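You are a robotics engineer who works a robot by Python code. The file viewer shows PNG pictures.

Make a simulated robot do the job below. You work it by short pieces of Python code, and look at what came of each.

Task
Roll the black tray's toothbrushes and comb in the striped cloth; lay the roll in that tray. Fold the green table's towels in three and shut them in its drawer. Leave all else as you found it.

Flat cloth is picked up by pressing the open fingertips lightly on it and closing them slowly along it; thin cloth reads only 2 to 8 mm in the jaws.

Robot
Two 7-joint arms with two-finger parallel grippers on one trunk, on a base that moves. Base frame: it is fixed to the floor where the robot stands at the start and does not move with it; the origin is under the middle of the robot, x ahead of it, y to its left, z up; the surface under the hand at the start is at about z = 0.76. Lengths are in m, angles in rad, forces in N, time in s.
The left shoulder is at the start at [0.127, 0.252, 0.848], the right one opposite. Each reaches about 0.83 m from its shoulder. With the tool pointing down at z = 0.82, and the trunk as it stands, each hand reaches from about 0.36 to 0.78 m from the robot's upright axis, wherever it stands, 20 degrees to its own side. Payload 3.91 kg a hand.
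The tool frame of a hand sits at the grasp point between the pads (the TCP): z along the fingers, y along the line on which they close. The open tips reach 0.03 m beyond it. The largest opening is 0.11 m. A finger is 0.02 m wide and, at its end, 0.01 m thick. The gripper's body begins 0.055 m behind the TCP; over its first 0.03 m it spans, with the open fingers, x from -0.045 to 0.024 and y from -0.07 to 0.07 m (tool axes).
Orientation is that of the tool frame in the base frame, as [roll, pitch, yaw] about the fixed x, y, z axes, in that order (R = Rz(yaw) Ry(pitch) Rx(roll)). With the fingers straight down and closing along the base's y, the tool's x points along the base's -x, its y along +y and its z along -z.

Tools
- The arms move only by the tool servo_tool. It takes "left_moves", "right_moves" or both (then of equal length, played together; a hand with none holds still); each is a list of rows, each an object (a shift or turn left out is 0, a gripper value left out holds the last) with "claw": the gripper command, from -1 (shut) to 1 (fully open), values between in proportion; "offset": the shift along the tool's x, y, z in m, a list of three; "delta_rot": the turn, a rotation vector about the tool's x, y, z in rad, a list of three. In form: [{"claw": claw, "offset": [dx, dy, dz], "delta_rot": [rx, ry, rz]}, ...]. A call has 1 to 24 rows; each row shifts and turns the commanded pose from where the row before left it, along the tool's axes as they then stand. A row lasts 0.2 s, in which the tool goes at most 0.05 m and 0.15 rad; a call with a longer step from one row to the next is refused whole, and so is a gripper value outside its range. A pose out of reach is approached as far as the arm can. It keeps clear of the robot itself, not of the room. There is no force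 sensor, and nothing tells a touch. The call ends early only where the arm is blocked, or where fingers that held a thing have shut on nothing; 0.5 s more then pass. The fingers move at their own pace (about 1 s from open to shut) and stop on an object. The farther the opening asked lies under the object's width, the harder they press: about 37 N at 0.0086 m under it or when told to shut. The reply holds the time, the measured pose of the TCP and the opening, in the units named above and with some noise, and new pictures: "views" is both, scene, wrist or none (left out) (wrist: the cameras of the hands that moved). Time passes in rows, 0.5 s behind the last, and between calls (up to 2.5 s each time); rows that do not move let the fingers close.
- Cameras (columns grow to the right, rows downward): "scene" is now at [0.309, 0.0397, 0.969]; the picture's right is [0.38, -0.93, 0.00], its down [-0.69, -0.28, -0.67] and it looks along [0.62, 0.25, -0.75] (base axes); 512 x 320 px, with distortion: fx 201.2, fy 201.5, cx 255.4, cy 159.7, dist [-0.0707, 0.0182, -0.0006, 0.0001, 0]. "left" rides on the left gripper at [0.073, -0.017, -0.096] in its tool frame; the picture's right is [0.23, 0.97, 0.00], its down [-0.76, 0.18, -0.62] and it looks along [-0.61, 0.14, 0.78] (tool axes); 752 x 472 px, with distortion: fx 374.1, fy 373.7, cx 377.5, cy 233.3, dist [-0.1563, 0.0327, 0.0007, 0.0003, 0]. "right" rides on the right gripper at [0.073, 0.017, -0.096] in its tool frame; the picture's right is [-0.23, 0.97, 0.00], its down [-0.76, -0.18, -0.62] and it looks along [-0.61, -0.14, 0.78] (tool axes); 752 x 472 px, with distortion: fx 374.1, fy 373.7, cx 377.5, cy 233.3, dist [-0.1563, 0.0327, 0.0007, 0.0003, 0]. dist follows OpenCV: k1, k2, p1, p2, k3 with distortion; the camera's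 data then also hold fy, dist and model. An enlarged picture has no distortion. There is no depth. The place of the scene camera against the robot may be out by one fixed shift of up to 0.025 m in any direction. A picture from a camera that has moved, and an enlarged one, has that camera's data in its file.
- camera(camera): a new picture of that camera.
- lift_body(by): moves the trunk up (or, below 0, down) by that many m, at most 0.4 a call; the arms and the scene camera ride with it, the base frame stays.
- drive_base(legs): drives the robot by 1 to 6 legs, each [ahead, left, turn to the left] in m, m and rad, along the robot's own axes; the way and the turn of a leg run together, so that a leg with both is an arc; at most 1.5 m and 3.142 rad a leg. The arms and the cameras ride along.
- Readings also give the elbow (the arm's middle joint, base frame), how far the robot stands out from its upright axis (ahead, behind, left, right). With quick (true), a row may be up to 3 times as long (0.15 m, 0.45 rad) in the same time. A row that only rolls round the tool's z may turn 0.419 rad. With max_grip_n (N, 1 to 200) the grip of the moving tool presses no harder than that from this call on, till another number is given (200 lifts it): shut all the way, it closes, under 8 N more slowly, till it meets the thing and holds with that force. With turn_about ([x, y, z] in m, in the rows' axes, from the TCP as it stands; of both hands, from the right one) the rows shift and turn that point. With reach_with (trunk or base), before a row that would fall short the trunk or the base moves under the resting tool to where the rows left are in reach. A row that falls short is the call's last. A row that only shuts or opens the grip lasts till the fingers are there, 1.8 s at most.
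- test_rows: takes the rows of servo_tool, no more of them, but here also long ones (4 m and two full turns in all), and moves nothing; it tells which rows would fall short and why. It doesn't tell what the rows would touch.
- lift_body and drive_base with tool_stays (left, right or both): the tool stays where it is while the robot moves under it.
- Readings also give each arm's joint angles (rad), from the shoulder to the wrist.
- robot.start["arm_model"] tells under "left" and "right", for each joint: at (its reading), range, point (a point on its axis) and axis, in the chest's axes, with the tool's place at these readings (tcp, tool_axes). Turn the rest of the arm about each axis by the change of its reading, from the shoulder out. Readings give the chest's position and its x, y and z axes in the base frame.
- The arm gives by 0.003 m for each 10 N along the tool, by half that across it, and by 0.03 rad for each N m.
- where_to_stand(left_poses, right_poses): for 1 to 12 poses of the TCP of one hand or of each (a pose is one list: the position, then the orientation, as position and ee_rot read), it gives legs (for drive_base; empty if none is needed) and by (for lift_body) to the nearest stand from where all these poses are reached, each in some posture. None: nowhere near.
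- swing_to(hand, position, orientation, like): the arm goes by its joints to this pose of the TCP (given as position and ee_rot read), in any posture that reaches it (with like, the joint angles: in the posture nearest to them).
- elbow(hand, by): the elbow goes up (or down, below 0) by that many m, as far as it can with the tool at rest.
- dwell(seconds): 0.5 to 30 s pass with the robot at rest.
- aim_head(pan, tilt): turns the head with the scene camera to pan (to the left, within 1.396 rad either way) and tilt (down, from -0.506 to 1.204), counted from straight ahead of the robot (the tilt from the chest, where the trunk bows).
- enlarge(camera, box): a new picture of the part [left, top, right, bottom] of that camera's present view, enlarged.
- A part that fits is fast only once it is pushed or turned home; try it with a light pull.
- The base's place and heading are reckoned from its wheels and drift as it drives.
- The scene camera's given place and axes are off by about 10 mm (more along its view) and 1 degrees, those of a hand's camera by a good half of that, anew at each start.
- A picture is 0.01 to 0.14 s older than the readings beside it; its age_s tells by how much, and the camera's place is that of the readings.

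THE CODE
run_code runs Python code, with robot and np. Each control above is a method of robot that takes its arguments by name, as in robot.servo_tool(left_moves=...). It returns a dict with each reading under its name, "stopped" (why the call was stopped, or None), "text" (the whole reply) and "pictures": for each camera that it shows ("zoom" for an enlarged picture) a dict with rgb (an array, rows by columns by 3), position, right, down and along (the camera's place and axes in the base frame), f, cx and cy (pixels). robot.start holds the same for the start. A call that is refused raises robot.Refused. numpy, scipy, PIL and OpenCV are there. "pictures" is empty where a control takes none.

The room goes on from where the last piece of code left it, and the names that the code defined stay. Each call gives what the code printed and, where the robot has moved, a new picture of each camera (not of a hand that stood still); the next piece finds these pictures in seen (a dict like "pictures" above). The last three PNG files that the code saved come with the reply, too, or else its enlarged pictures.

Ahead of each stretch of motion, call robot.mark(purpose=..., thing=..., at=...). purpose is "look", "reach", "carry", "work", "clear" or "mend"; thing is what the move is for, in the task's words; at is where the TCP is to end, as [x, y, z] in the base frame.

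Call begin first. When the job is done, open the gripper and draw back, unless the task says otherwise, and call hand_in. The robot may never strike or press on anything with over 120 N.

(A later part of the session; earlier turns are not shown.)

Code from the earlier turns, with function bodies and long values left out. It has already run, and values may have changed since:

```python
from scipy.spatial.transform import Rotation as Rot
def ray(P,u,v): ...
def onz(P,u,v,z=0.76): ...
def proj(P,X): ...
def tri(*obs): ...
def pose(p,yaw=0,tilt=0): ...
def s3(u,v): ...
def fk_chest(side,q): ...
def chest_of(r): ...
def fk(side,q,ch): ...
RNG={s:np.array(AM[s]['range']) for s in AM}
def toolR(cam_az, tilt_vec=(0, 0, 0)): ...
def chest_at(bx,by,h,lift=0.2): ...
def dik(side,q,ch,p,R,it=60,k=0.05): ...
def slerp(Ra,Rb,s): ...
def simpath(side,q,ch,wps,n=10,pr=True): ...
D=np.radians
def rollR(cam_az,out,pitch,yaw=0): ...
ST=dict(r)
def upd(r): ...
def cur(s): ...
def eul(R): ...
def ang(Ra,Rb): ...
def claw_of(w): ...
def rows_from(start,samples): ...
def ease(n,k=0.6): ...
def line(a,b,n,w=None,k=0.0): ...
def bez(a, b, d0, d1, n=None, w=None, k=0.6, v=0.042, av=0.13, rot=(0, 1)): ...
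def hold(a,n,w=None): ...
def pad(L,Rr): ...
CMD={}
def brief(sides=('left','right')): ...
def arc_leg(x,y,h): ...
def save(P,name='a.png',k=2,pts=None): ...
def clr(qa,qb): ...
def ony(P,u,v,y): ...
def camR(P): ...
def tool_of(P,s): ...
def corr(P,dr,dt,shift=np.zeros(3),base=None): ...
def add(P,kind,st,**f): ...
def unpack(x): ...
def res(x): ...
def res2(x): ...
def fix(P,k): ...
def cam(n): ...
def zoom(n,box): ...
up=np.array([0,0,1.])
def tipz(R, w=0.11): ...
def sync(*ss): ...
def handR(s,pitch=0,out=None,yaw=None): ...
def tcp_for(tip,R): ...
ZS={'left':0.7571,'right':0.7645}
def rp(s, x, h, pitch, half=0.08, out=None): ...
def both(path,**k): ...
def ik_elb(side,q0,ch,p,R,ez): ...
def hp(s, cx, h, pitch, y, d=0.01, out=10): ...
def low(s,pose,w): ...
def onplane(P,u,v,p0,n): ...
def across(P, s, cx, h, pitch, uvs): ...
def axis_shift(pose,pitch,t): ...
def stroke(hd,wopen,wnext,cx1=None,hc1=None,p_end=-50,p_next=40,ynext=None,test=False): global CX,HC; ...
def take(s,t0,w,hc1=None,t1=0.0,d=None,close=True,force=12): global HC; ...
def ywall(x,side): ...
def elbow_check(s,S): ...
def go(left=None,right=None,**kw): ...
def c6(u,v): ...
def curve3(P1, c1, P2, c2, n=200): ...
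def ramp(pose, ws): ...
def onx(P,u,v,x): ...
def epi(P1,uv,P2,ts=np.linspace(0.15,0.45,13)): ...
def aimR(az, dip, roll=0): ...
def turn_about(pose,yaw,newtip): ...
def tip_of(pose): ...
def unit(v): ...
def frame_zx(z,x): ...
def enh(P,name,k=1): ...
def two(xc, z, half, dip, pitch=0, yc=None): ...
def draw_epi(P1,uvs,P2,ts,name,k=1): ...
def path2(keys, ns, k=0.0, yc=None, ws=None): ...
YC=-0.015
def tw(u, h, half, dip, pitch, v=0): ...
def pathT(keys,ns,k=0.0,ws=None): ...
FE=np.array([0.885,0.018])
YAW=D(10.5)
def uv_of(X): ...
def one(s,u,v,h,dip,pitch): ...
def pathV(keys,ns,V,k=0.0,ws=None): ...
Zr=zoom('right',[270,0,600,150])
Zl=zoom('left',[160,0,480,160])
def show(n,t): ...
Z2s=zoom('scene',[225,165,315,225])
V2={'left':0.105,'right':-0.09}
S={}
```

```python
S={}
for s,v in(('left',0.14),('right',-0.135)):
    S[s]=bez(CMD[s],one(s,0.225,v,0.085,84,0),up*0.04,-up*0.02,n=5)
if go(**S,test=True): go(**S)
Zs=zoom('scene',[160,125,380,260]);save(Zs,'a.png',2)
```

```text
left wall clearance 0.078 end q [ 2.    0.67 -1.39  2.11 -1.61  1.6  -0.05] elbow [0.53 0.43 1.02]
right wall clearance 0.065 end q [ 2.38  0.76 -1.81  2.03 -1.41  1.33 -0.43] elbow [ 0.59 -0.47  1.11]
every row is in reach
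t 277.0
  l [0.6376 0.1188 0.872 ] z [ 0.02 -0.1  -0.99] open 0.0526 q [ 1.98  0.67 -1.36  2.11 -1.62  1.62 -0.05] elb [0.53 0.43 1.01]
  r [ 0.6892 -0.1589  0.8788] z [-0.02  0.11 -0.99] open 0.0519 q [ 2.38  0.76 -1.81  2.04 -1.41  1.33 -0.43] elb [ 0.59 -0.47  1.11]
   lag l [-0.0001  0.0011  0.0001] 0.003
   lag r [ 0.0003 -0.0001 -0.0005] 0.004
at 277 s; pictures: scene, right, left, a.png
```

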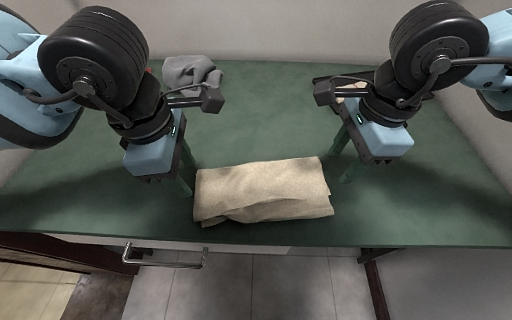

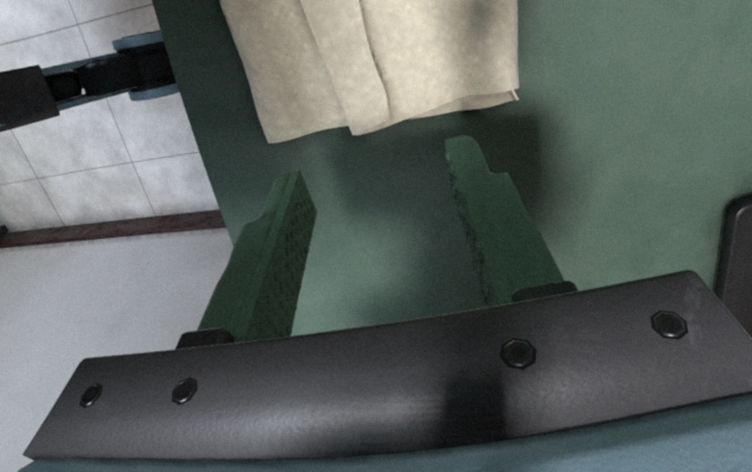

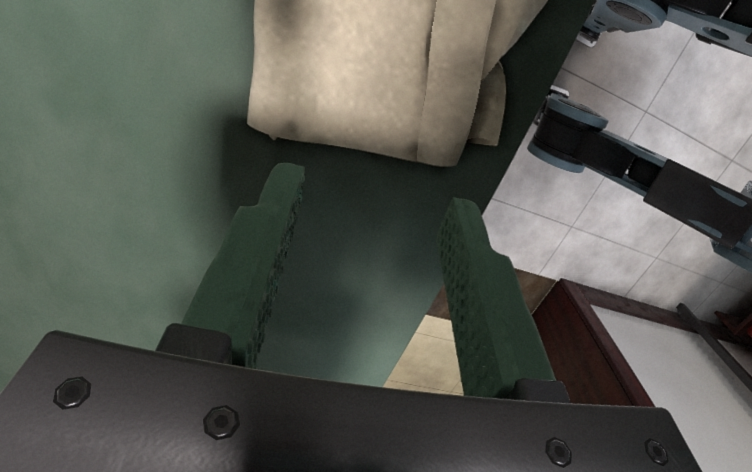

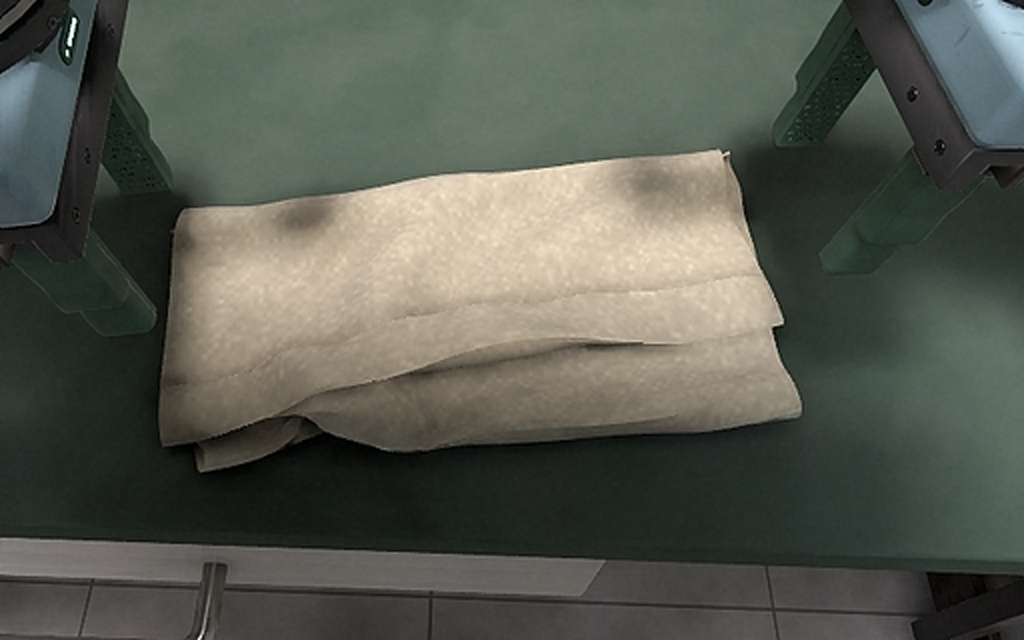

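```python
Ll=cam('left');Rr=cam('right')
Zr=zoom('right',[230,0,550,160]);enh(Zr,'a.png');Zl=zoom('left',[230,0,550,190]);enh(Zl,'b.png')
print('L hem edge',[uv_of(onz(Ll,*uv,0.772)) for uv in((417,160),(424,100),(430,40),(435,2))],'fold',[uv_of(onz(Ll,*uv,0.772)) for uv in((455,165),(478,100),(490,30))],'far',[uv_of(onz(Ll,*uv,0.775)) for uv in((248,122),(253,50),(255,2))],'near',uv_of(onz(Ll,497,145,0.765)))
print('R hem edge',[uv_of(onz(Rr,*uv,0.776)) for uv in((390,123),(381,80),(368,40),(358,2))],'fold',[uv_of(onz(Rr,*uv,0.776)) for uv in((354,135),(335,90),(302,5))],'far',[uv_of(onz(Rr,*uv,0.78)) for uv in((518,88),(518,40),(517,2))],'near',uv_of(onz(Rr,268,142,0.772)))
```

```text
L hem edge [(0.251, 0.145), (0.245, 0.113), (0.24, 0.084), (0.238, 0.067)] fold [(0.272, 0.143), (0.273, 0.106), (0.267, 0.072)] far [(0.159, 0.142), (0.158, 0.106), (0.157, 0.085)] near (0.294, 0.129)
R hem edge [(0.221, -0.137), (0.22, -0.113), (0.222, -0.092), (0.223, -0.074)] fold [(0.242, -0.139), (0.245, -0.112), (0.25, -0.068)] far [(0.151, -0.131), (0.149, -0.107), (0.148, -0.089)] near (0.293, -0.132)
at 277 s; pictures: a.png, b.png
```

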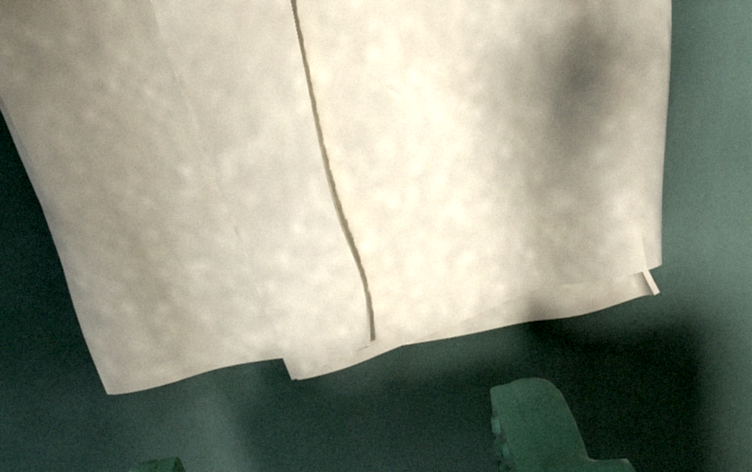

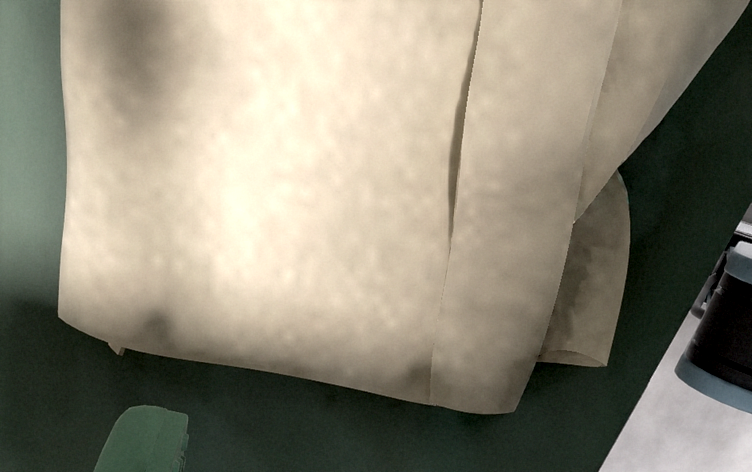

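```python
V2={'left':0.108,'right':-0.09};U2={'left':0.242,'right':0.219}
robot.mark(purpose='mend',thing='cream towel, turned hem',at=list(one('right',0.219,-0.09,0.002,88,0)[0]))
S={}
for s in V2:
    g=one(s,U2[s],V2[s],0.0015,87,2.5);a=(g[0]+up*0.026,g[1])
    S[s]=bez(CMD[s],a,np.array([0.0,0,-0.01]),up*0.03,n=5,w=0.012,k=0.3)+line(a,g,4,k=0.4)
if go(**S,test=True): go(**S)
```

```text
left wall clearance 0.085 end q [ 1.89  0.54 -1.53  2.03 -1.76  1.53  0.01] elbow [0.55 0.39 0.98]
right wall clearance 0.074 end q [ 2.21  0.56 -1.86  1.92 -1.54  1.27 -0.33] elbow [ 0.63 -0.41  1.07]
every row is in reach
t 279.4
  l [0.6293 0.0822 0.7908] z [-0.03 -0.06 -1.  ] open 0.0114 q [ 1.87  0.54 -1.5   2.04 -1.77  1.56  0.01] elb [0.55 0.39 0.97]
  r [ 0.6873 -0.1118  0.7967] z [-0.05  0.04 -1.  ] open 0.0121 q [ 2.26  0.56 -1.91  1.92 -1.52  1.24 -0.33] elb [ 0.63 -0.41  1.08]
   lag l [0.0009 0.0003 0.0023] 0.003
   lag r [-0.0003 -0.0001  0.0008] 0.003
at 279 s; pictures: scene, right, left
```

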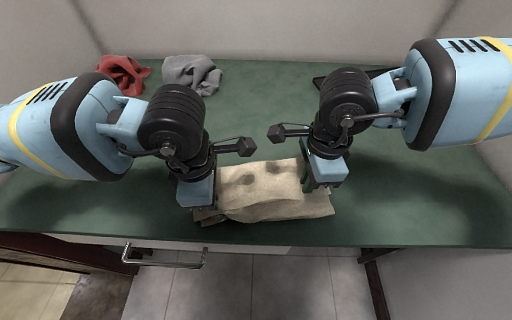

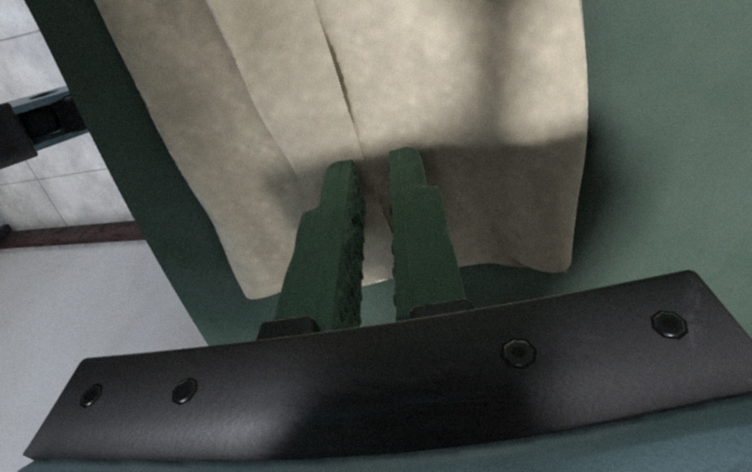

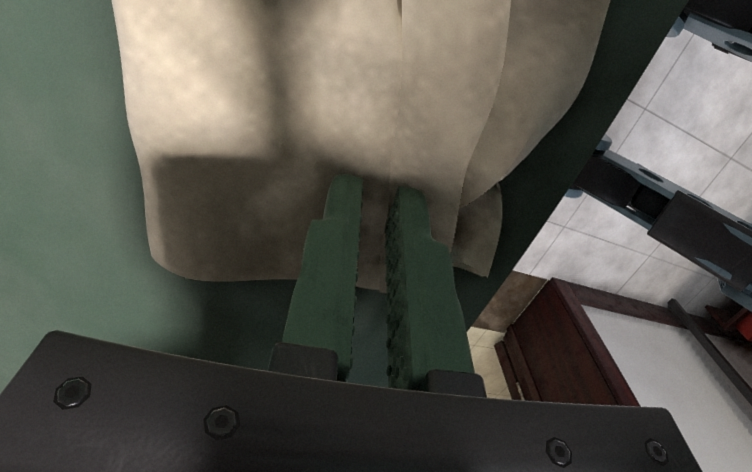

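```python
def opening_rows(ws):
    S={}
    for s,h,du in(('left',0.0015,-0.013),('right',0.0003,0.012)):
        S[s]=[]
        for w in ws:
            t=(w-0.012)/0.055;S[s].append(one(s,U2[s]+du*t,V2[s],h-0.0005*t,87,np.degrees(0.001/(w+0.01)))+(w,))
    return S
go(**opening_rows([0.012,0.018,0.025,0.032,0.04]),max_grip_n=200)
```

```text
t 280.8
  l [0.6337 0.0832 0.7906] z [-0.01 -0.06 -1.  ] open 0.0400 q [ 1.87  0.55 -1.5   2.03 -1.78  1.56  0.  ] elb [0.55 0.39 0.98]
  r [ 0.6815 -0.1126  0.7964] z [-0.03  0.04 -1.  ] open 0.0403 q [ 2.26  0.56 -1.91  1.96 -1.55  1.23 -0.3 ] elb [ 0.63 -0.41  1.08]
   lag l [-0.0005  0.0003  0.0023] 0.005
   lag r [0.0006 0.0004 0.0019] 0.004
at 281 s; pictures: scene, right, left
```

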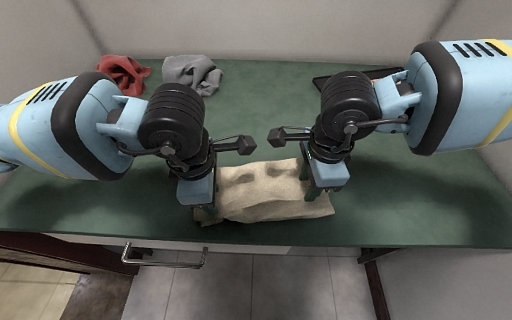

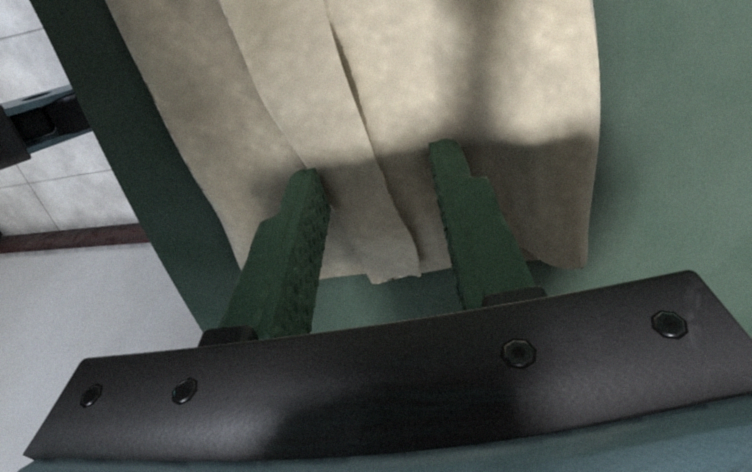

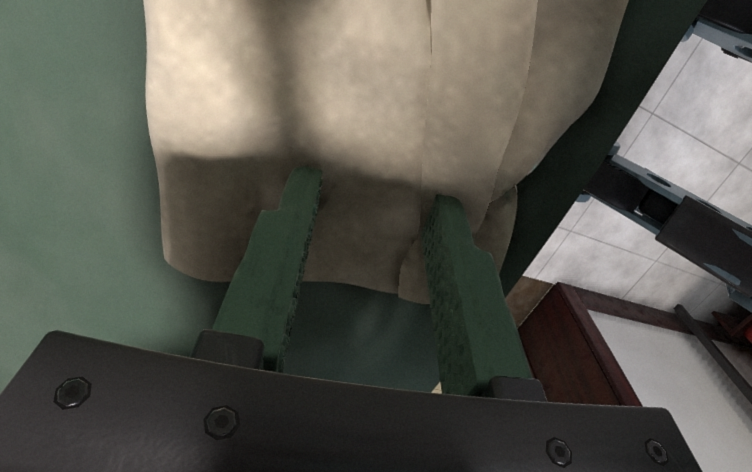

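```python
Z2s=zoom('scene',[215,160,315,225]);enh(Z2s,'a.png',2)
Rr=cam('right');Ll=cam('left')
print([uv_of(onz(Rr,*uv,0.778)) for uv in((375,150),(350,80),(328,10))],[uv_of(onz(Ll,*uv,0.774)) for uv in((425,150),(430,80),(432,10))])
```

```text
[(0.222, -0.075), (0.224, -0.051), (0.225, -0.03)] [(0.244, 0.079), (0.239, 0.058), (0.235, 0.041)]
at 281 s; pictures: a.png
```

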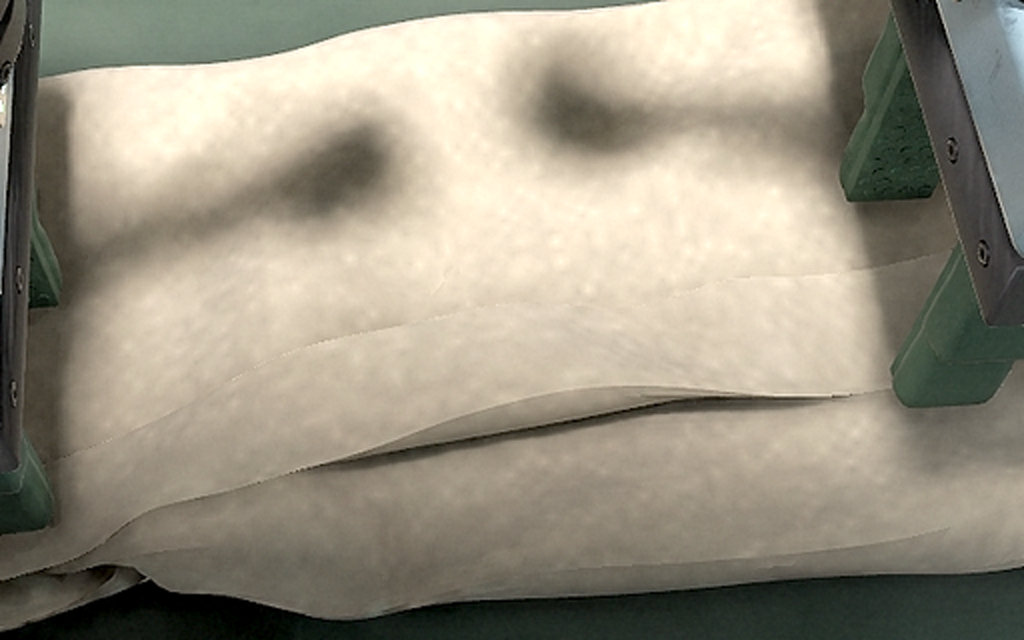

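```python
import inspect
print(FE,YAW,YC,ZS)
brief()
Ps=cam('scene'); save(Ps,'a.png',2)
Pl=cam('left'); save(Pl,'b.png',1)
Pr=cam('right'); save(Pr,'c.png',1)
```

```text
[0.885 0.018] 0.1832595714594046 -0.015 {'left': 0.7571, 'right': 0.7645}
  l [0.6337 0.0832 0.7906] z [-0.01 -0.06 -1.  ] open 0.0400 q [ 1.87  0.55 -1.5   2.03 -1.78  1.56  0.  ] elb [0.55 0.39 0.98]
  r [ 0.6815 -0.1126  0.7964] z [-0.03  0.04 -1.  ] open 0.0403 q [ 2.26  0.56 -1.91  1.96 -1.55  1.23 -0.3 ] elb [ 0.63 -0.41  1.08]
at 281 s; pictures: a.png, b.png, c.png
```

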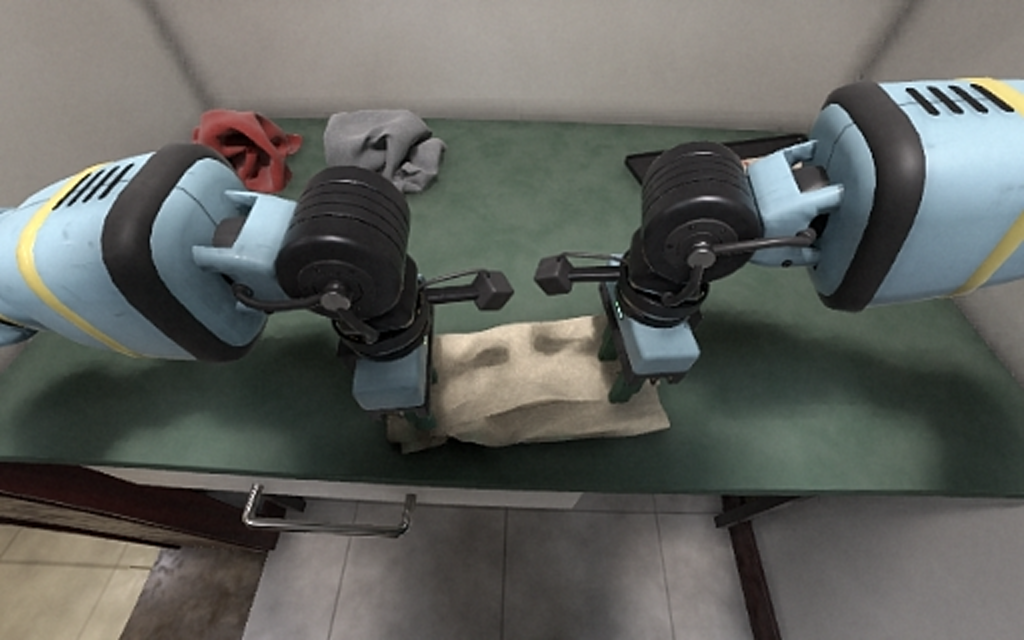

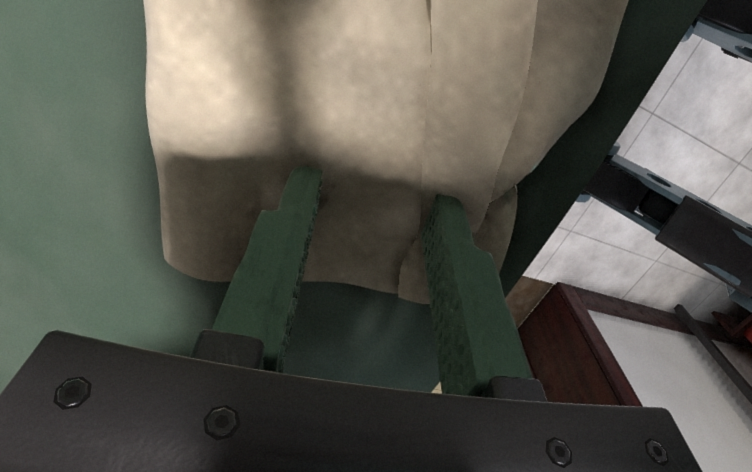

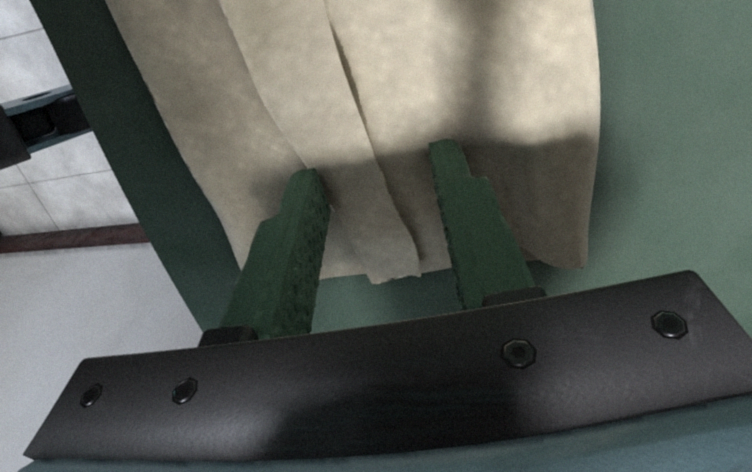

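```python
L0=CMD['left'];R0=CMD['right']
Lp=one('left',0.188,0.045,0.0065,50,0)
Rh=one('right',0.226,-0.015,0.028,70,5)
Ll=(L0[0]+[0,0,0.02],L0[1]);Rl=(R0[0]+[0,0,0.02],R0[1])
La=(Lp[0]+[0,0,0.02],Lp[1])
SL=line(L0,Ll,1,0.04)+bez(Ll,La,np.array([0,0,0.015]),np.array([0,0,0.015]),n=7,w=0.0,k=0.4)+line(La,Lp,3,0.0,k=0.5)
SR=line(R0,Rl,1,0.04)+hold(Rl,1,0.04)+bez(Rl,Rh,np.array([0,0,0.01]),np.array([0,0,0.01]),n=9,w=0.05,k=0.5)
SR=line(R0,Rl,1,0.04)+bez(Rl,Rh,np.array([0,0,0.01]),np.array([0,0,0.01]),n=10,w=0.05,k=0.5)
print(go(left=SL,right=SR,test=True))
```

```text
left wall clearance 0.074 end q [ 1.63  0.69 -1.31  1.94 -1.74  0.97 -0.35] elbow [0.5  0.43 0.92]
right wall clearance 0.115 end q [ 2.15  0.55 -1.74  1.91 -1.42  1.11 -0.36] elbow [ 0.63 -0.41  1.05]
every row is in reach
True
at 281 s; pictures: scene
```

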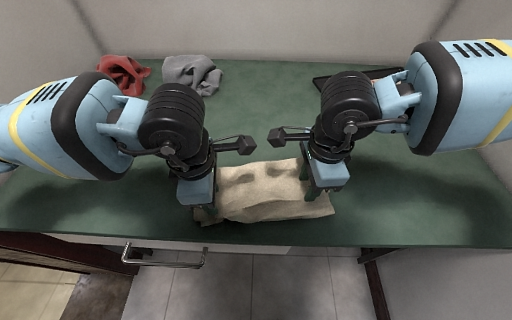

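```python
robot.mark(purpose='mend',thing='cream towel',at=[float(x) for x in Rh[0]])
go(left=SL,right=SR)
print(cur('left')[0]-CMD['left'][0])
Ps=cam('scene');Pl=cam('left');Pr=cam('right')
Z=zoom('scene',[190,140,350,240]);save(Z,'a.png',2)
```

```text
t 283.4
  l [0.6888 0.0474 0.7871] z [ 0.12 -0.63 -0.77] open 0.0000 q [ 1.62  0.68 -1.3   1.93 -1.74  0.98 -0.36] elb [0.5  0.43 0.92]
  r [ 0.6695 -0.0477  0.8207] z [-0.14  0.32 -0.94] open 0.0504 q [ 2.18  0.55 -1.78  1.91 -1.4   1.08 -0.36] elb [ 0.63 -0.4   1.06]
   lag l [0.0004 0.0005 0.0005] 0.001
   lag r [-0.0003 -0.0001  0.0001] 0.002
[0.0004 0.0005 0.0005]
at 283 s; pictures: scene, right, left, a.png
```

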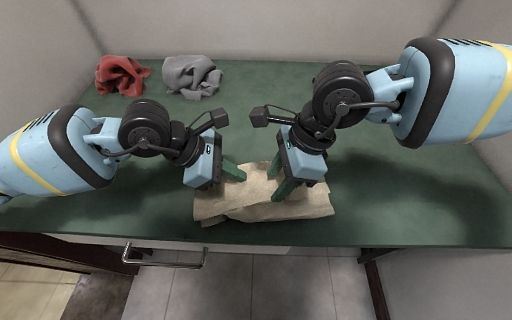

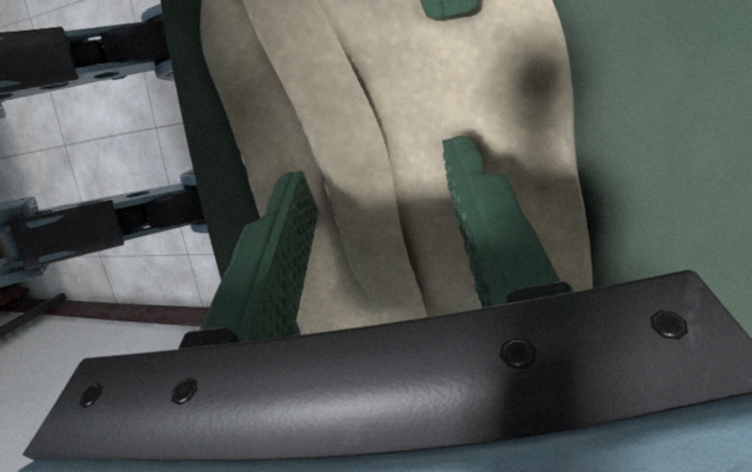

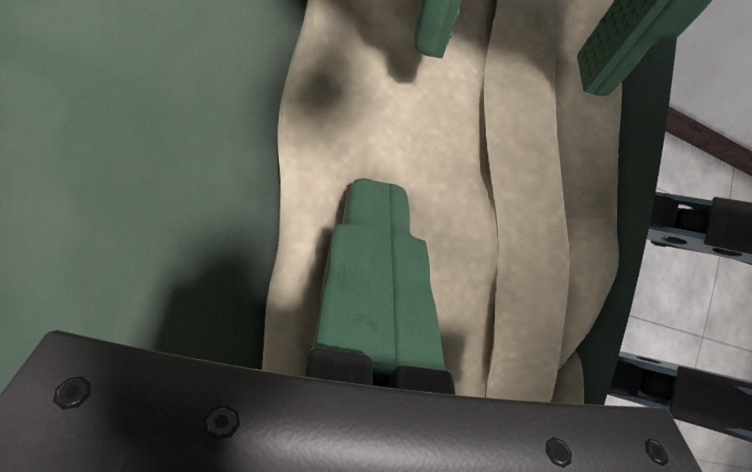

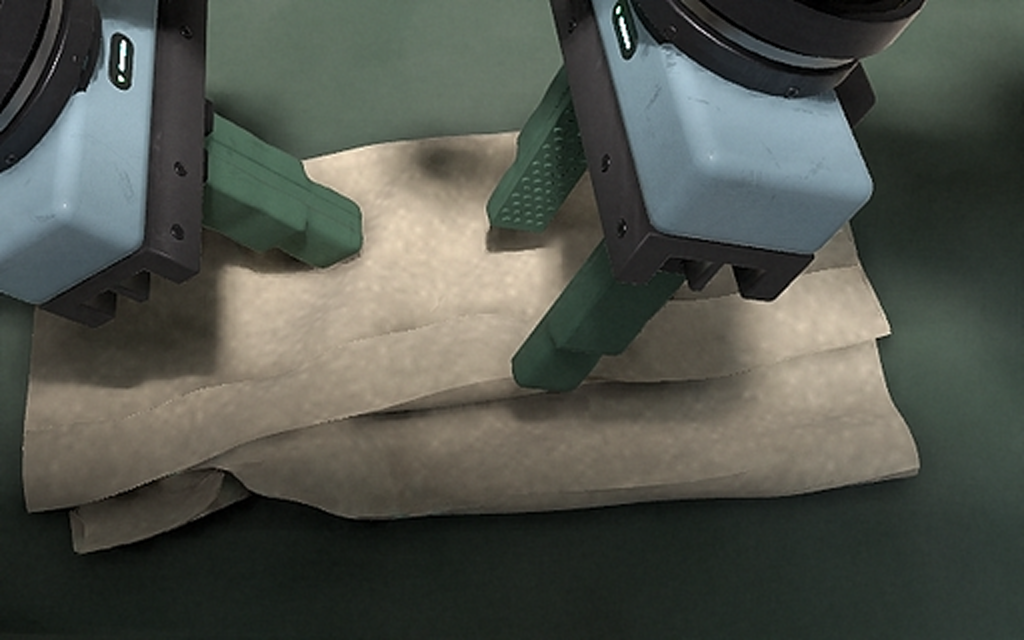

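```python
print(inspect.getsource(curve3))
edgeL=[(494,0),(487,60),(484,110),(487,160),(495,220),(497,260),(492,330),(487,395)]
creL=[(557,0),(556,60),(557,130),(566,210),(569,260),(563,330),(554,400)]
for X in curve3(Pr,[(347,50),(362,80),(378,120),(388,165),(397,215)],Pl,edgeL): 
    print('edge',X)
for X in curve3(Pr,[(262,45),(285,100),(305,150),(325,190)],Pl,creL): print('crease',X)
for s in('left','right'):
    p,R=cur(s);w=ST[s+'_opening']
    for sg in(1,-1):
        t=p+R@[0,sg*w/2,0.03];print(s,sg,t,uv_of(t))
```

```text
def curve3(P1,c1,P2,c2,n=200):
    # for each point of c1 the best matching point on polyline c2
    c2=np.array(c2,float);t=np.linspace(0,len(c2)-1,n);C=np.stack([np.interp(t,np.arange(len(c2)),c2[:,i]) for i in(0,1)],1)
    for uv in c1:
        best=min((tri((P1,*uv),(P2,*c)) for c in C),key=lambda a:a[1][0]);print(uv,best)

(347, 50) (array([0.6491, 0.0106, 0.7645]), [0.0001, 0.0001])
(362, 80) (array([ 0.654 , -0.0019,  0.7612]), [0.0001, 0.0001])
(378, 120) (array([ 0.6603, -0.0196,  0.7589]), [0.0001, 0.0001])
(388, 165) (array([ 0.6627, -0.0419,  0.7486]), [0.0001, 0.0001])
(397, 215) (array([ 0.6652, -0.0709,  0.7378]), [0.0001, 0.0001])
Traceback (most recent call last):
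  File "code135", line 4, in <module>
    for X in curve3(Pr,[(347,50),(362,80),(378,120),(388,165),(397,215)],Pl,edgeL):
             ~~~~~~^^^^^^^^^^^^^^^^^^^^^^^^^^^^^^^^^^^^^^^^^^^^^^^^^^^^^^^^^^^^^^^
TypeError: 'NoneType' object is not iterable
at 283 s; pictures: none, as the robot has not moved
```

```python
edgeZ=[(30,430),(110,420),(215,385),(300,360),(400,332),(490,315),(560,312)]
edgeZ=[(u/2,v/2) for u,v in edgeZ]
print(Z['rgb'].shape)
curve3(Pl,[(487,60),(484,110),(487,160),(495,220),(497,260)],Z,edgeZ)
curve3(Pr,[(347,50),(362,80),(378,120)],Z,edgeZ)
creZ=[(u/2,v/2) for u,v in[(30,510),(120,490),(220,452),(340,420),(450,395),(520,380),(620,378),(750,375)]]
print('crease');curve3(Pl,[(556,60),(557,130),(566,210)],Z,creZ)
for s in('left','right'):
    p,R=cur(s);w=ST[s+'_opening']
    for sg in(1,-1):
        t=p+R@[0,sg*w/2,0.03];print(s,sg,t,uv_of(t))
for z in(0.765,0.775):
    print(z,[uv_of(onz(Pr,u,v,z)) for u,v in[(347,50),(362,80),(378,120),(388,165),(397,215),(410,260)]])
    print(z,[uv_of(onz(Pl,u,v,z)) for u,v in edgeL])
```

```text
(320, 512, 3)
(487, 60) (array([ 0.6713, -0.0415,  0.7687]), [0.0, 0.0])
(484, 110) (array([ 0.6664, -0.0205,  0.7698]), [0.0001, 0.0001])
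(487, 160) (array([ 0.6595, -0.0016,  0.7717]), [0.0001, 0.0001])
(495, 220) (array([0.65  , 0.0191, 0.7742]), [0.0001, 0.0001])
(497, 260) (array([0.6443, 0.0325, 0.7744]), [0.0002, 0.0002])
(347, 50) (array([0.6522, 0.009 , 0.778 ]), [0.0001, 0.0001])
(362, 80) (array([ 0.6574, -0.0028,  0.7768]), [0.0001, 0.0001])
(378, 120) (array([ 0.663 , -0.0187,  0.7755]), [0.0001, 0.0001])
crease
(556, 60) (array([ 0.6455, -0.0523,  0.7742]), [0.0, 0.0])
(557, 130) (array([ 0.6378, -0.0229,  0.7762]), [0.0, 0.0])
(566, 210) (array([0.6264, 0.0061, 0.7794]), [0.0001, 0.0001])
left 1 [0.6923 0.0284 0.7641] (0.188, 0.045)
left -1 [0.6923 0.0284 0.7641] (0.188, 0.045)
right 1 [ 0.6899 -0.0335  0.7904] (0.201, -0.015)
right -1 [ 0.6406 -0.0427  0.7948] (0.251, -0.015)
0.765 [(0.233, 0.036), (0.23, 0.022), (0.227, 0.004), (0.227, -0.016), (0.227, -0.04), (0.226, -0.063)]
0.765 [(0.222, -0.051), (0.222, -0.022), (0.224, -0.0), (0.228, 0.02), (0.235, 0.043), (0.239, 0.058), (0.242, 0.086), (0.245, 0.112)]
0.775 [(0.231, 0.034), (0.228, 0.021), (0.225, 0.004), (0.225, -0.015), (0.226, -0.037), (0.224, -0.059)]
0.775 [(0.218, -0.043), (0.219, -0.016), (0.22, 0.004), (0.224, 0.023), (0.23, 0.044), (0.234, 0.058), (0.237, 0.084), (0.24, 0.108)]
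at 283 s; pictures: none, as the robot has not moved
```

```python
from scipy.interpolate import PchipInterpolator
def padpose(s,u,v,hl,w,dip=70,pitch=5):
    # far finger's pad face at u, its lowest corner hl above the thin-cloth contact height
    R=handR(s,D(pitch),D(90-dip));c=FE-u*np.array([np.cos(YAW),np.sin(YAW)])+v*np.array([-np.sin(YAW),np.cos(YAW)])
    sg=1 if s=='right' else -1
    p=np.array([c[0],c[1],0])-R@[0,sg*w/2,0.03];p[2]=ZS[s]+hl+tipz(R,w)
    return p,R
keys=[(0.203,0.012),(0.207,0.005),(0.218,0.004),(0.228,0.005),(0.235,0.009),(0.241,0.015),(0.249,0.019),(0.259,0.020),(0.270,0.019)]
SR=[padpose('right',u,-0.015,h,0.10)+(0.10,) for u,h in keys]
SR=[padpose('right',0.202,-0.015,0.021,0.075)+(0.075,)]+SR
Lp2=(Lp[0]+[0,0,-0.0027],Lp[1])
SL=line(Lp,Lp2,1,0.0)+hold(Lp2,len(SR)-1,0.0)
robot.mark(purpose='mend',thing='cream towel',at=[float(x) for x in SR[-1][0]])
go(left=SL,right=SR)
Z=zoom('scene',[190,140,350,240]);save(Z,'a.png',2)
```

```text
t 285.9
  l [0.6888 0.0473 0.7866] z [ 0.12 -0.63 -0.76] open 0.0000 q [ 1.62  0.68 -1.3   1.94 -1.74  0.97 -0.36] elb [0.5  0.43 0.92]
  r [ 0.5774 -0.0648  0.8198] z [-0.14  0.32 -0.94] open 0.0997 q [ 2.2   0.62 -1.82  2.25 -1.57  1.03 -0.06] elb [ 0.62 -0.43  1.06]
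   lag l [0.0004 0.0004 0.0027] 0.005
   lag r [-0.0002 -0.0001 -0.    ] 0.003
at 286 s; pictures: scene, right, a.png
```

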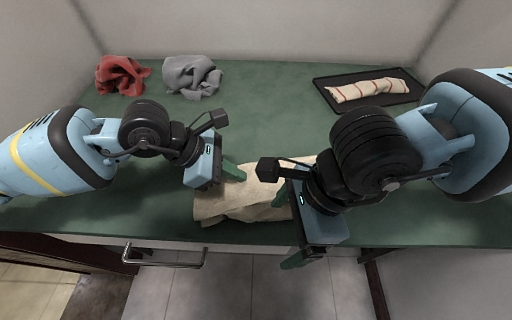

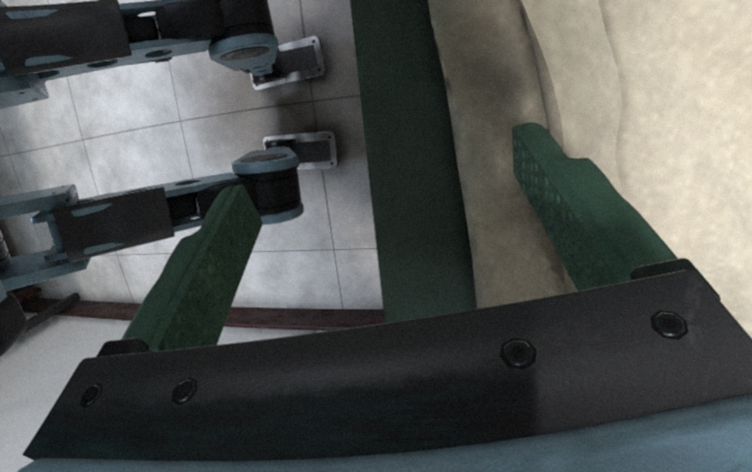

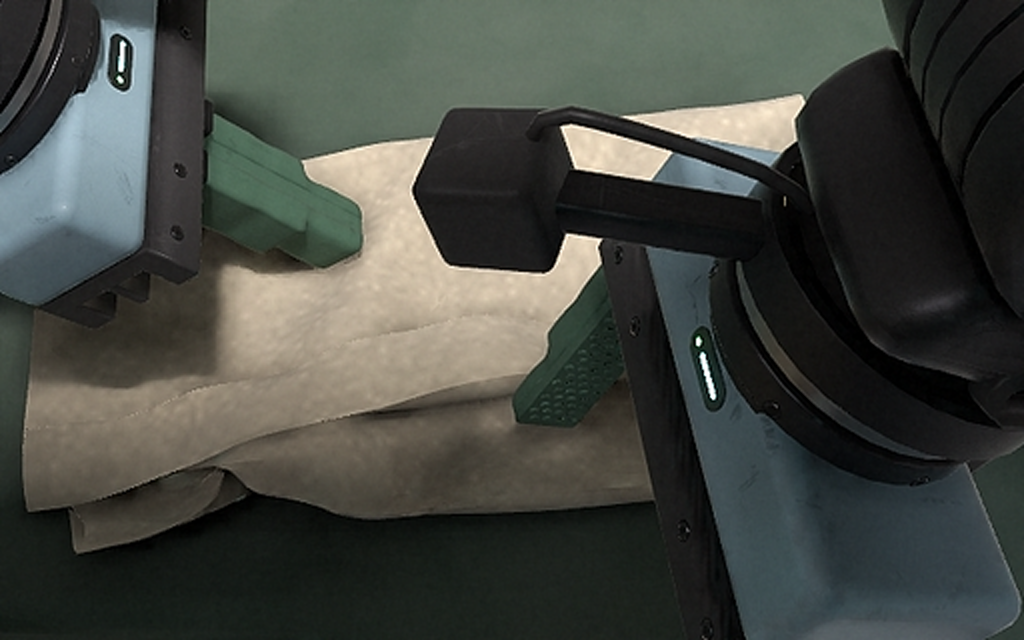

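```python
H1=zoom('scene',[100,215,228,295]);save(H1,'a.png',2)
print(H1['position'])
TY=D(3.7)
def drawR(dip,az=None,roll=90):
    return aimR(np.degrees(TY) if az is None else az,dip,roll)
bar=np.array([0.515,0.188,0.685]);nrm=np.array([np.cos(TY),np.sin(TY),0])
for roll in(90,-90):
    R=drawR(35,roll=roll);print(roll,np.round(R,2))
    ps=[list(bar-nrm*d-R[:,2]*0.015)+list(eul(R)) for d in(0,0.13,0.27)]
    print(robot.where_to_stand(left_poses=ps)['text'])
```

```text
[ 0.4698 -0.0174  1.1565]
90 [[ 0.06 -0.57  0.82]
 [-1.   -0.04  0.05]
 [ 0.   -0.82 -0.57]]
legs: [[0.0, -0.075, 0.0]]
by: 0.0
-90 [[-0.06  0.57  0.82]
 [ 1.    0.04  0.05]
 [ 0.    0.82 -0.57]]
legs: []
by: 0.1
at 286 s; pictures: scene, a.png
```

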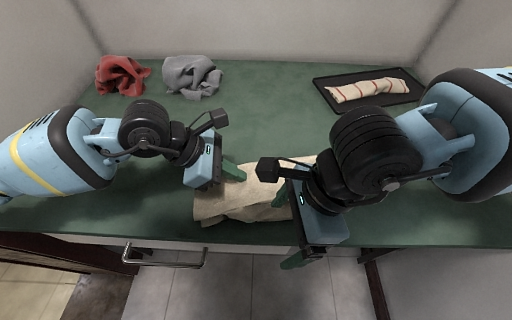

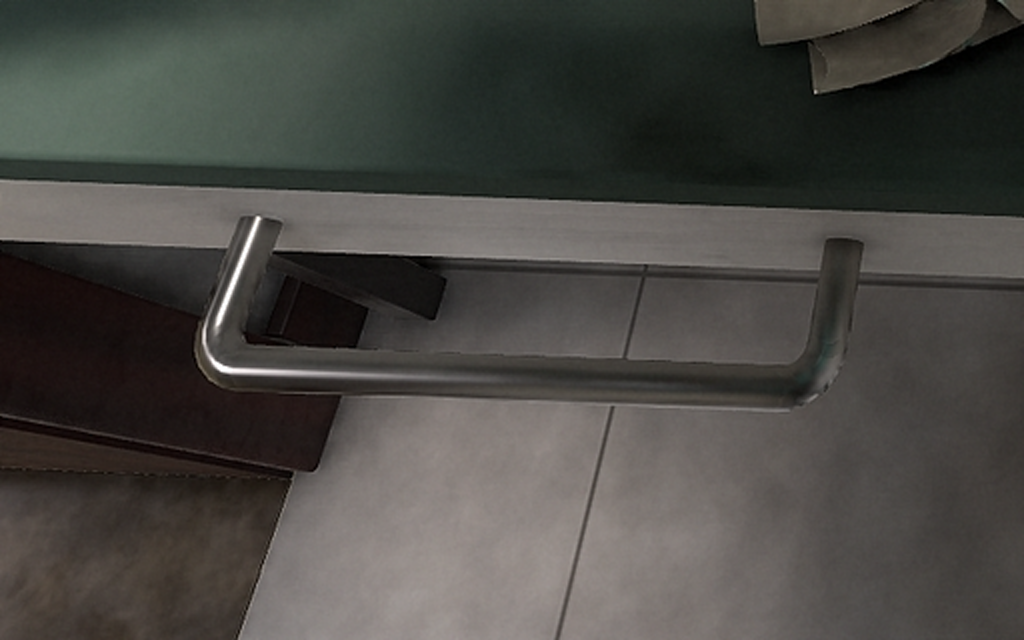

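```python
for u,v in[(260,222),(843,243),(215,365),(815,385),(520,378)]: print(onz(H1,u/2,v/2,0.685))
def riding(p,R,b0,b1):
    R0=Rot.from_euler('z',b0[2]).as_matrix();R1=Rot.from_euler('z',b1[2]).as_matrix()
    return R1@R0.T@(np.array(p)-[b0[0],b0[1],0])+[b1[0],b1[1],0],R1@R0.T@R
b0=ST['robot x, y, heading']
for b1 in[(-0.05,0.03,0.065),(0.0,0.0,0.065),(0.05,-0.02,0.065)]:
    print(b1);ch=chest_at(*b1);q=np.array(ST['left_joint angles'])
    Rg=handR('left',D(-45),0,TY);g=bar-Rg[:,2]*0.012
    simpath('left',q,ch,[(g-Rg[:,2]*0.08,Rg),(g,Rg),(g-nrm*0.13,Rg),(g-nrm*0.27,Rg)])
```

```text
[0.5456 0.2736 0.685 ]
[0.5566 0.0973 0.685 ]
[0.5074 0.2682 0.685 ]
[0.5187 0.0962 0.685 ]
[0.5124 0.1804 0.685 ]
(-0.05, 0.03, 0.065)
l [0.45  0.184 0.75 ] q [ 1.72  0.63 -1.68  2.12 -2.84  1.47  0.06] err 0.000 elb [0.26 0.47 0.93] y 0.47..0.49
l [0.507 0.187 0.693] q [ 1.8   0.54 -1.86  1.83 -2.84  1.21  0.15] err 0.000 elb [0.28 0.45 0.95] y 0.45..0.47
l [0.377 0.179 0.693] q [ 2.08  0.37 -2.36  2.2  -2.84  1.46  0.73] err 0.005 elb [0.32 0.41 1.01] y 0.41..0.45
l [0.237 0.17  0.693] q [ 1.98  0.03 -2.55  2.45 -2.83  1.88  1.17] err 0.008 elb [0.34 0.3  0.97] y 0.30..0.40
(0.0, 0.0, 0.065)
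l [0.45  0.184 0.75 ] q [ 1.94  0.7  -2.    2.3  -2.84  1.46  0.31] err 0.003 elb [0.31 0.47 0.99] y 0.47..0.48
l [0.507 0.187 0.693] q [ 1.99  0.59 -2.15  2.02 -2.84  1.23  0.4 ] err 0.007 elb [0.34 0.44 0.99] y 0.44..0.46
l [0.377 0.179 0.693] q [ 2.14  0.31 -2.55  2.36 -2.84  1.54  0.95] err 0.016 elb [0.38 0.36 1.03] y 0.36..0.44
l [0.237 0.17  0.693] q [ 1.88 -0.02 -2.55  2.49 -2.84  1.99  1.32] err 0.050 elb [0.38 0.25 0.94] y 0.25..0.37
(0.05, -0.02, 0.065)
l [0.45  0.184 0.75 ] q [ 2.1   0.69 -2.27  2.46 -2.84  1.52  0.52] err 0.017 elb [0.37 0.45 1.02] y 0.45..0.48
l [0.507 0.187 0.693] q [ 2.08  0.6  -2.35  2.18 -2.84  1.3   0.58] err 0.023 elb [0.39 0.42 1.01] y 0.42..0.45
l [0.377 0.179 0.693] q [ 2.08  0.31 -2.55  2.48 -2.84  1.7   1.02] err 0.027 elb [0.42 0.34 1.01] y 0.34..0.44
l [0.237 0.17  0.693] q [ 1.83 -0.33 -2.55  2.49 -2.65  1.99  1.74] err 0.112 elb [0.41 0.13 0.94] y 0.13..0.34
at 286 s; pictures: none, as the robot has not moved
```

```python
bar=np.array([0.5125,0.185,0.685])
for b1 in[(-0.06,0.03,0.065),(-0.03,0.03,0.065),(-0.03,0.08,0.065)]:
  for pt,out in[(-30,0),(-30,15)]:
    print(b1,pt,out);ch=chest_at(*b1);q=np.array(ST['left_joint angles'])
    Rg=handR('left',D(pt),D(out),TY);g=bar-Rg[:,2]*0.014;Re=handR('left',D(-5),D(out),TY);ge=bar-Re[:,2]*0.014
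    simpath('left',q,ch,[(g-Rg[:,2]*0.08,Rg),(g,Rg),(g-nrm*0.13,Rg),(g-nrm*0.27,Rg)])
print(RNG['left'])
```

```text
(-0.06, 0.03, 0.065) -30 0
l [0.466 0.182 0.766] q [ 1.84  0.59 -1.6   1.97 -2.4   1.41 -0.12] err 0.000 elb [0.27 0.47 0.96] y 0.47..0.49
l [0.506 0.185 0.697] q [ 1.81  0.52 -1.72  1.71 -2.45  1.2  -0.14] err 0.000 elb [0.28 0.44 0.95] y 0.44..0.46
l [0.376 0.176 0.697] q [ 1.78  0.6  -1.85  2.15 -2.63  1.42  0.18] err 0.000 elb [0.26 0.47 0.94] y 0.45..0.47
l [0.236 0.167 0.697] q [ 1.72  0.5  -2.09  2.47 -2.81  1.74  0.53] err 0.000 elb [0.26 0.44 0.91] y 0.44..0.47
(-0.06, 0.03, 0.065) -30 15
l [0.466 0.206 0.764] q [ 1.7   0.79 -1.45  2.01 -2.35  1.1  -0.32] err 0.000 elb [0.22 0.52 0.95] y 0.49..0.52
l [0.506 0.188 0.697] q [ 1.64  0.65 -1.51  1.74 -2.41  0.96 -0.36] err 0.000 elb [0.24 0.48 0.92] y 0.48..0.51
l [0.376 0.18  0.697] q [ 1.51  0.79 -1.56  2.19 -2.69  1.15 -0.09] err 0.000 elb [0.19 0.52 0.9 ] y 0.48..0.52
l [0.236 0.171 0.697] q [ 1.67  0.75 -2.08  2.49 -2.84  1.4   0.4 ] err 0.042 elb [0.21 0.51 0.92] y 0.51..0.52
(-0.03, 0.03, 0.065) -30 0
l [0.466 0.182 0.766] q [ 1.82  0.62 -1.61  2.08 -2.43  1.46 -0.05] err 0.000 elb [0.29 0.47 0.96] y 0.47..0.49
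l [0.506 0.185 0.697] q [ 1.8   0.55 -1.73  1.83 -2.5   1.25 -0.07] err 0.000 elb [0.3  0.45 0.95] y 0.45..0.47
l [0.376 0.176 0.697] q [ 1.76  0.61 -1.88  2.23 -2.67  1.48  0.24] err 0.000 elb [0.29 0.47 0.94] y 0.46..0.47
l [0.236 0.167 0.697] q [ 1.93  0.26 -2.36  2.49 -2.73  1.72  0.91] err 0.009 elb [0.34 0.37 0.96] y 0.37..0.47
(-0.03, 0.03, 0.065) -30 15
l [0.466 0.206 0.764] q [ 1.67  0.83 -1.45  2.12 -2.4   1.14 -0.26] err 0.000 elb [0.24 0.53 0.94] y 0.49..0.53
l [0.506 0.188 0.697] q [ 1.61  0.7  -1.51  1.86 -2.48  1.   -0.3 ] err 0.000 elb [0.26 0.49 0.92] y 0.49..0.52
l [0.376 0.18  0.697] q [ 1.46  0.82 -1.56  2.27 -2.76  1.2  -0.05] err 0.000 elb [0.21 0.52 0.9 ] y 0.50..0.52
l [0.236 0.171 0.697] q [ 2.04  0.36 -2.55  2.49 -2.84  1.48  0.99] err 0.050 elb [0.34 0.41 1.  ] y 0.41..0.53
(-0.03, 0.08, 0.065) -30 0
l [0.466 0.182 0.766] q [ 1.85  0.47 -1.64  2.01 -2.42  1.5   0.03] err 0.000 elb [0.32 0.48 0.96] y 0.48..0.54
l [0.506 0.185 0.697] q [ 1.84  0.41 -1.79  1.76 -2.47  1.27  0.02] err 0.000 elb [0.32 0.46 0.95] y 0.46..0.48
l [0.376 0.176 0.697] q [ 1.83  0.42 -1.94  2.16 -2.6   1.51  0.36] err 0.000 elb [0.32 0.46 0.94] y 0.46..0.47
l [0.236 0.167 0.697] q [ 1.79  0.19 -2.18  2.42 -2.67  1.82  0.8 ] err 0.000 elb [0.33 0.4  0.92] y 0.40..0.46
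(-0.03, 0.08, 0.065) -30 15
l [0.466 0.206 0.764] q [ 1.7   0.69 -1.49  2.09 -2.44  1.21 -0.16] err 0.000 elb [0.27 0.54 0.94] y 0.54..0.54
l [0.506 0.188 0.697] q [ 1.65  0.57 -1.57  1.82 -2.51  1.05 -0.19] err 0.000 elb [0.28 0.51 0.91] y 0.51..0.54
l [0.376 0.18  0.697] q [ 1.55  0.65 -1.67  2.22 -2.77  1.28  0.08] err 0.000 elb [0.25 0.53 0.89] y 0.51..0.53
l [0.236 0.171 0.697] q [ 2.05  0.12 -2.49  2.49 -2.84  1.51  1.1 ] err 0.017 elb [0.36 0.38 1.  ] y 0.38..0.53
[[-1.1519  2.9671]
 [-0.4014  2.5656]
 [-2.5656  2.5656]
 [ 0.0349  2.5133]
 [-2.8623  2.8623]
 [-2.0071  2.0071]
 [-3.002   3.002 ]]
at 286 s; pictures: none, as the robot has not moved
```

```python
b1=(-0.06,0.05,0.065);b0=ST['robot x, y, heading']
Rg=handR('left',D(-30),0,TY)
Lt=riding([0.44,0.18,0.85],Rg,b1,b0);Rt=(np.array([0.66,-0.19,0.88]),handR('right',0,D(5)))
SL=bez(CMD['left'],Lt,np.array([0,0,0.04]),np.array([0,0,0]),n=8,w=0.0,k=0.4)
SL=[(p,R,w) for (p,R,_),w in zip(SL,[0,0,0.01,0.02,0.03,0.036,0.036,0.036])]
SR=bez(CMD['right'],Rt,np.array([0,0,0.05]),np.array([0,0,0]),n=8,w=0.10,k=0.4)
SR=[(p,R,w) for (p,R,_),w in zip(SR,[0.1,0.1,0.085,0.07,0.055,0.04,0.04,0.04])]
robot.mark(purpose='clear',thing='cream towel',at=[float(x) for x in Lt[0]])
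go(left=SL,right=SR)
Z0=zoom('scene',[190,140,350,240]);save(Z0,'a.png',2)
robot.mark(purpose='reach',thing='drawer',at=[0.44,0.18,0.85])
r=robot.drive_base(legs=[arc_leg(*b1)]);upd(r);sync();print(r['stopped'],ST['robot x, y, heading']);brief()
```

```text
t 287.9
  l [0.7166 0.1044 0.8504] z [ 0.5   0.04 -0.87] open 0.0356 q [ 1.98  0.56 -1.52  2.1  -2.23  1.59 -0.05] elb [0.55 0.4  1.01]
  r [ 0.6605 -0.1905  0.8795] z [-0.02  0.09 -1.  ] open 0.0396 q [ 2.42  0.87 -1.84  2.17 -1.42  1.34 -0.4 ] elb [ 0.57 -0.5   1.11]
   lag l [-0.0001  0.0005  0.0004] 0.001
   lag r [ 0.0005 -0.0005 -0.0005] 0.007
None [-0.0597, 0.0453, 0.067]
  l [0.4408 0.1783 0.8505] z [ 0.5   0.03 -0.87] open 0.0356 q [ 1.98  0.56 -1.52  2.1  -2.23  1.58 -0.05] elb [0.28 0.47 1.01]
  r [ 0.3767 -0.1149  0.8798] z [-0.02  0.09 -1.  ] open 0.0396 q [ 2.42  0.87 -1.84  2.17 -1.42  1.34 -0.4 ] elb [ 0.28 -0.42  1.11]
at 290 s; pictures: scene, right, left, a.png
```

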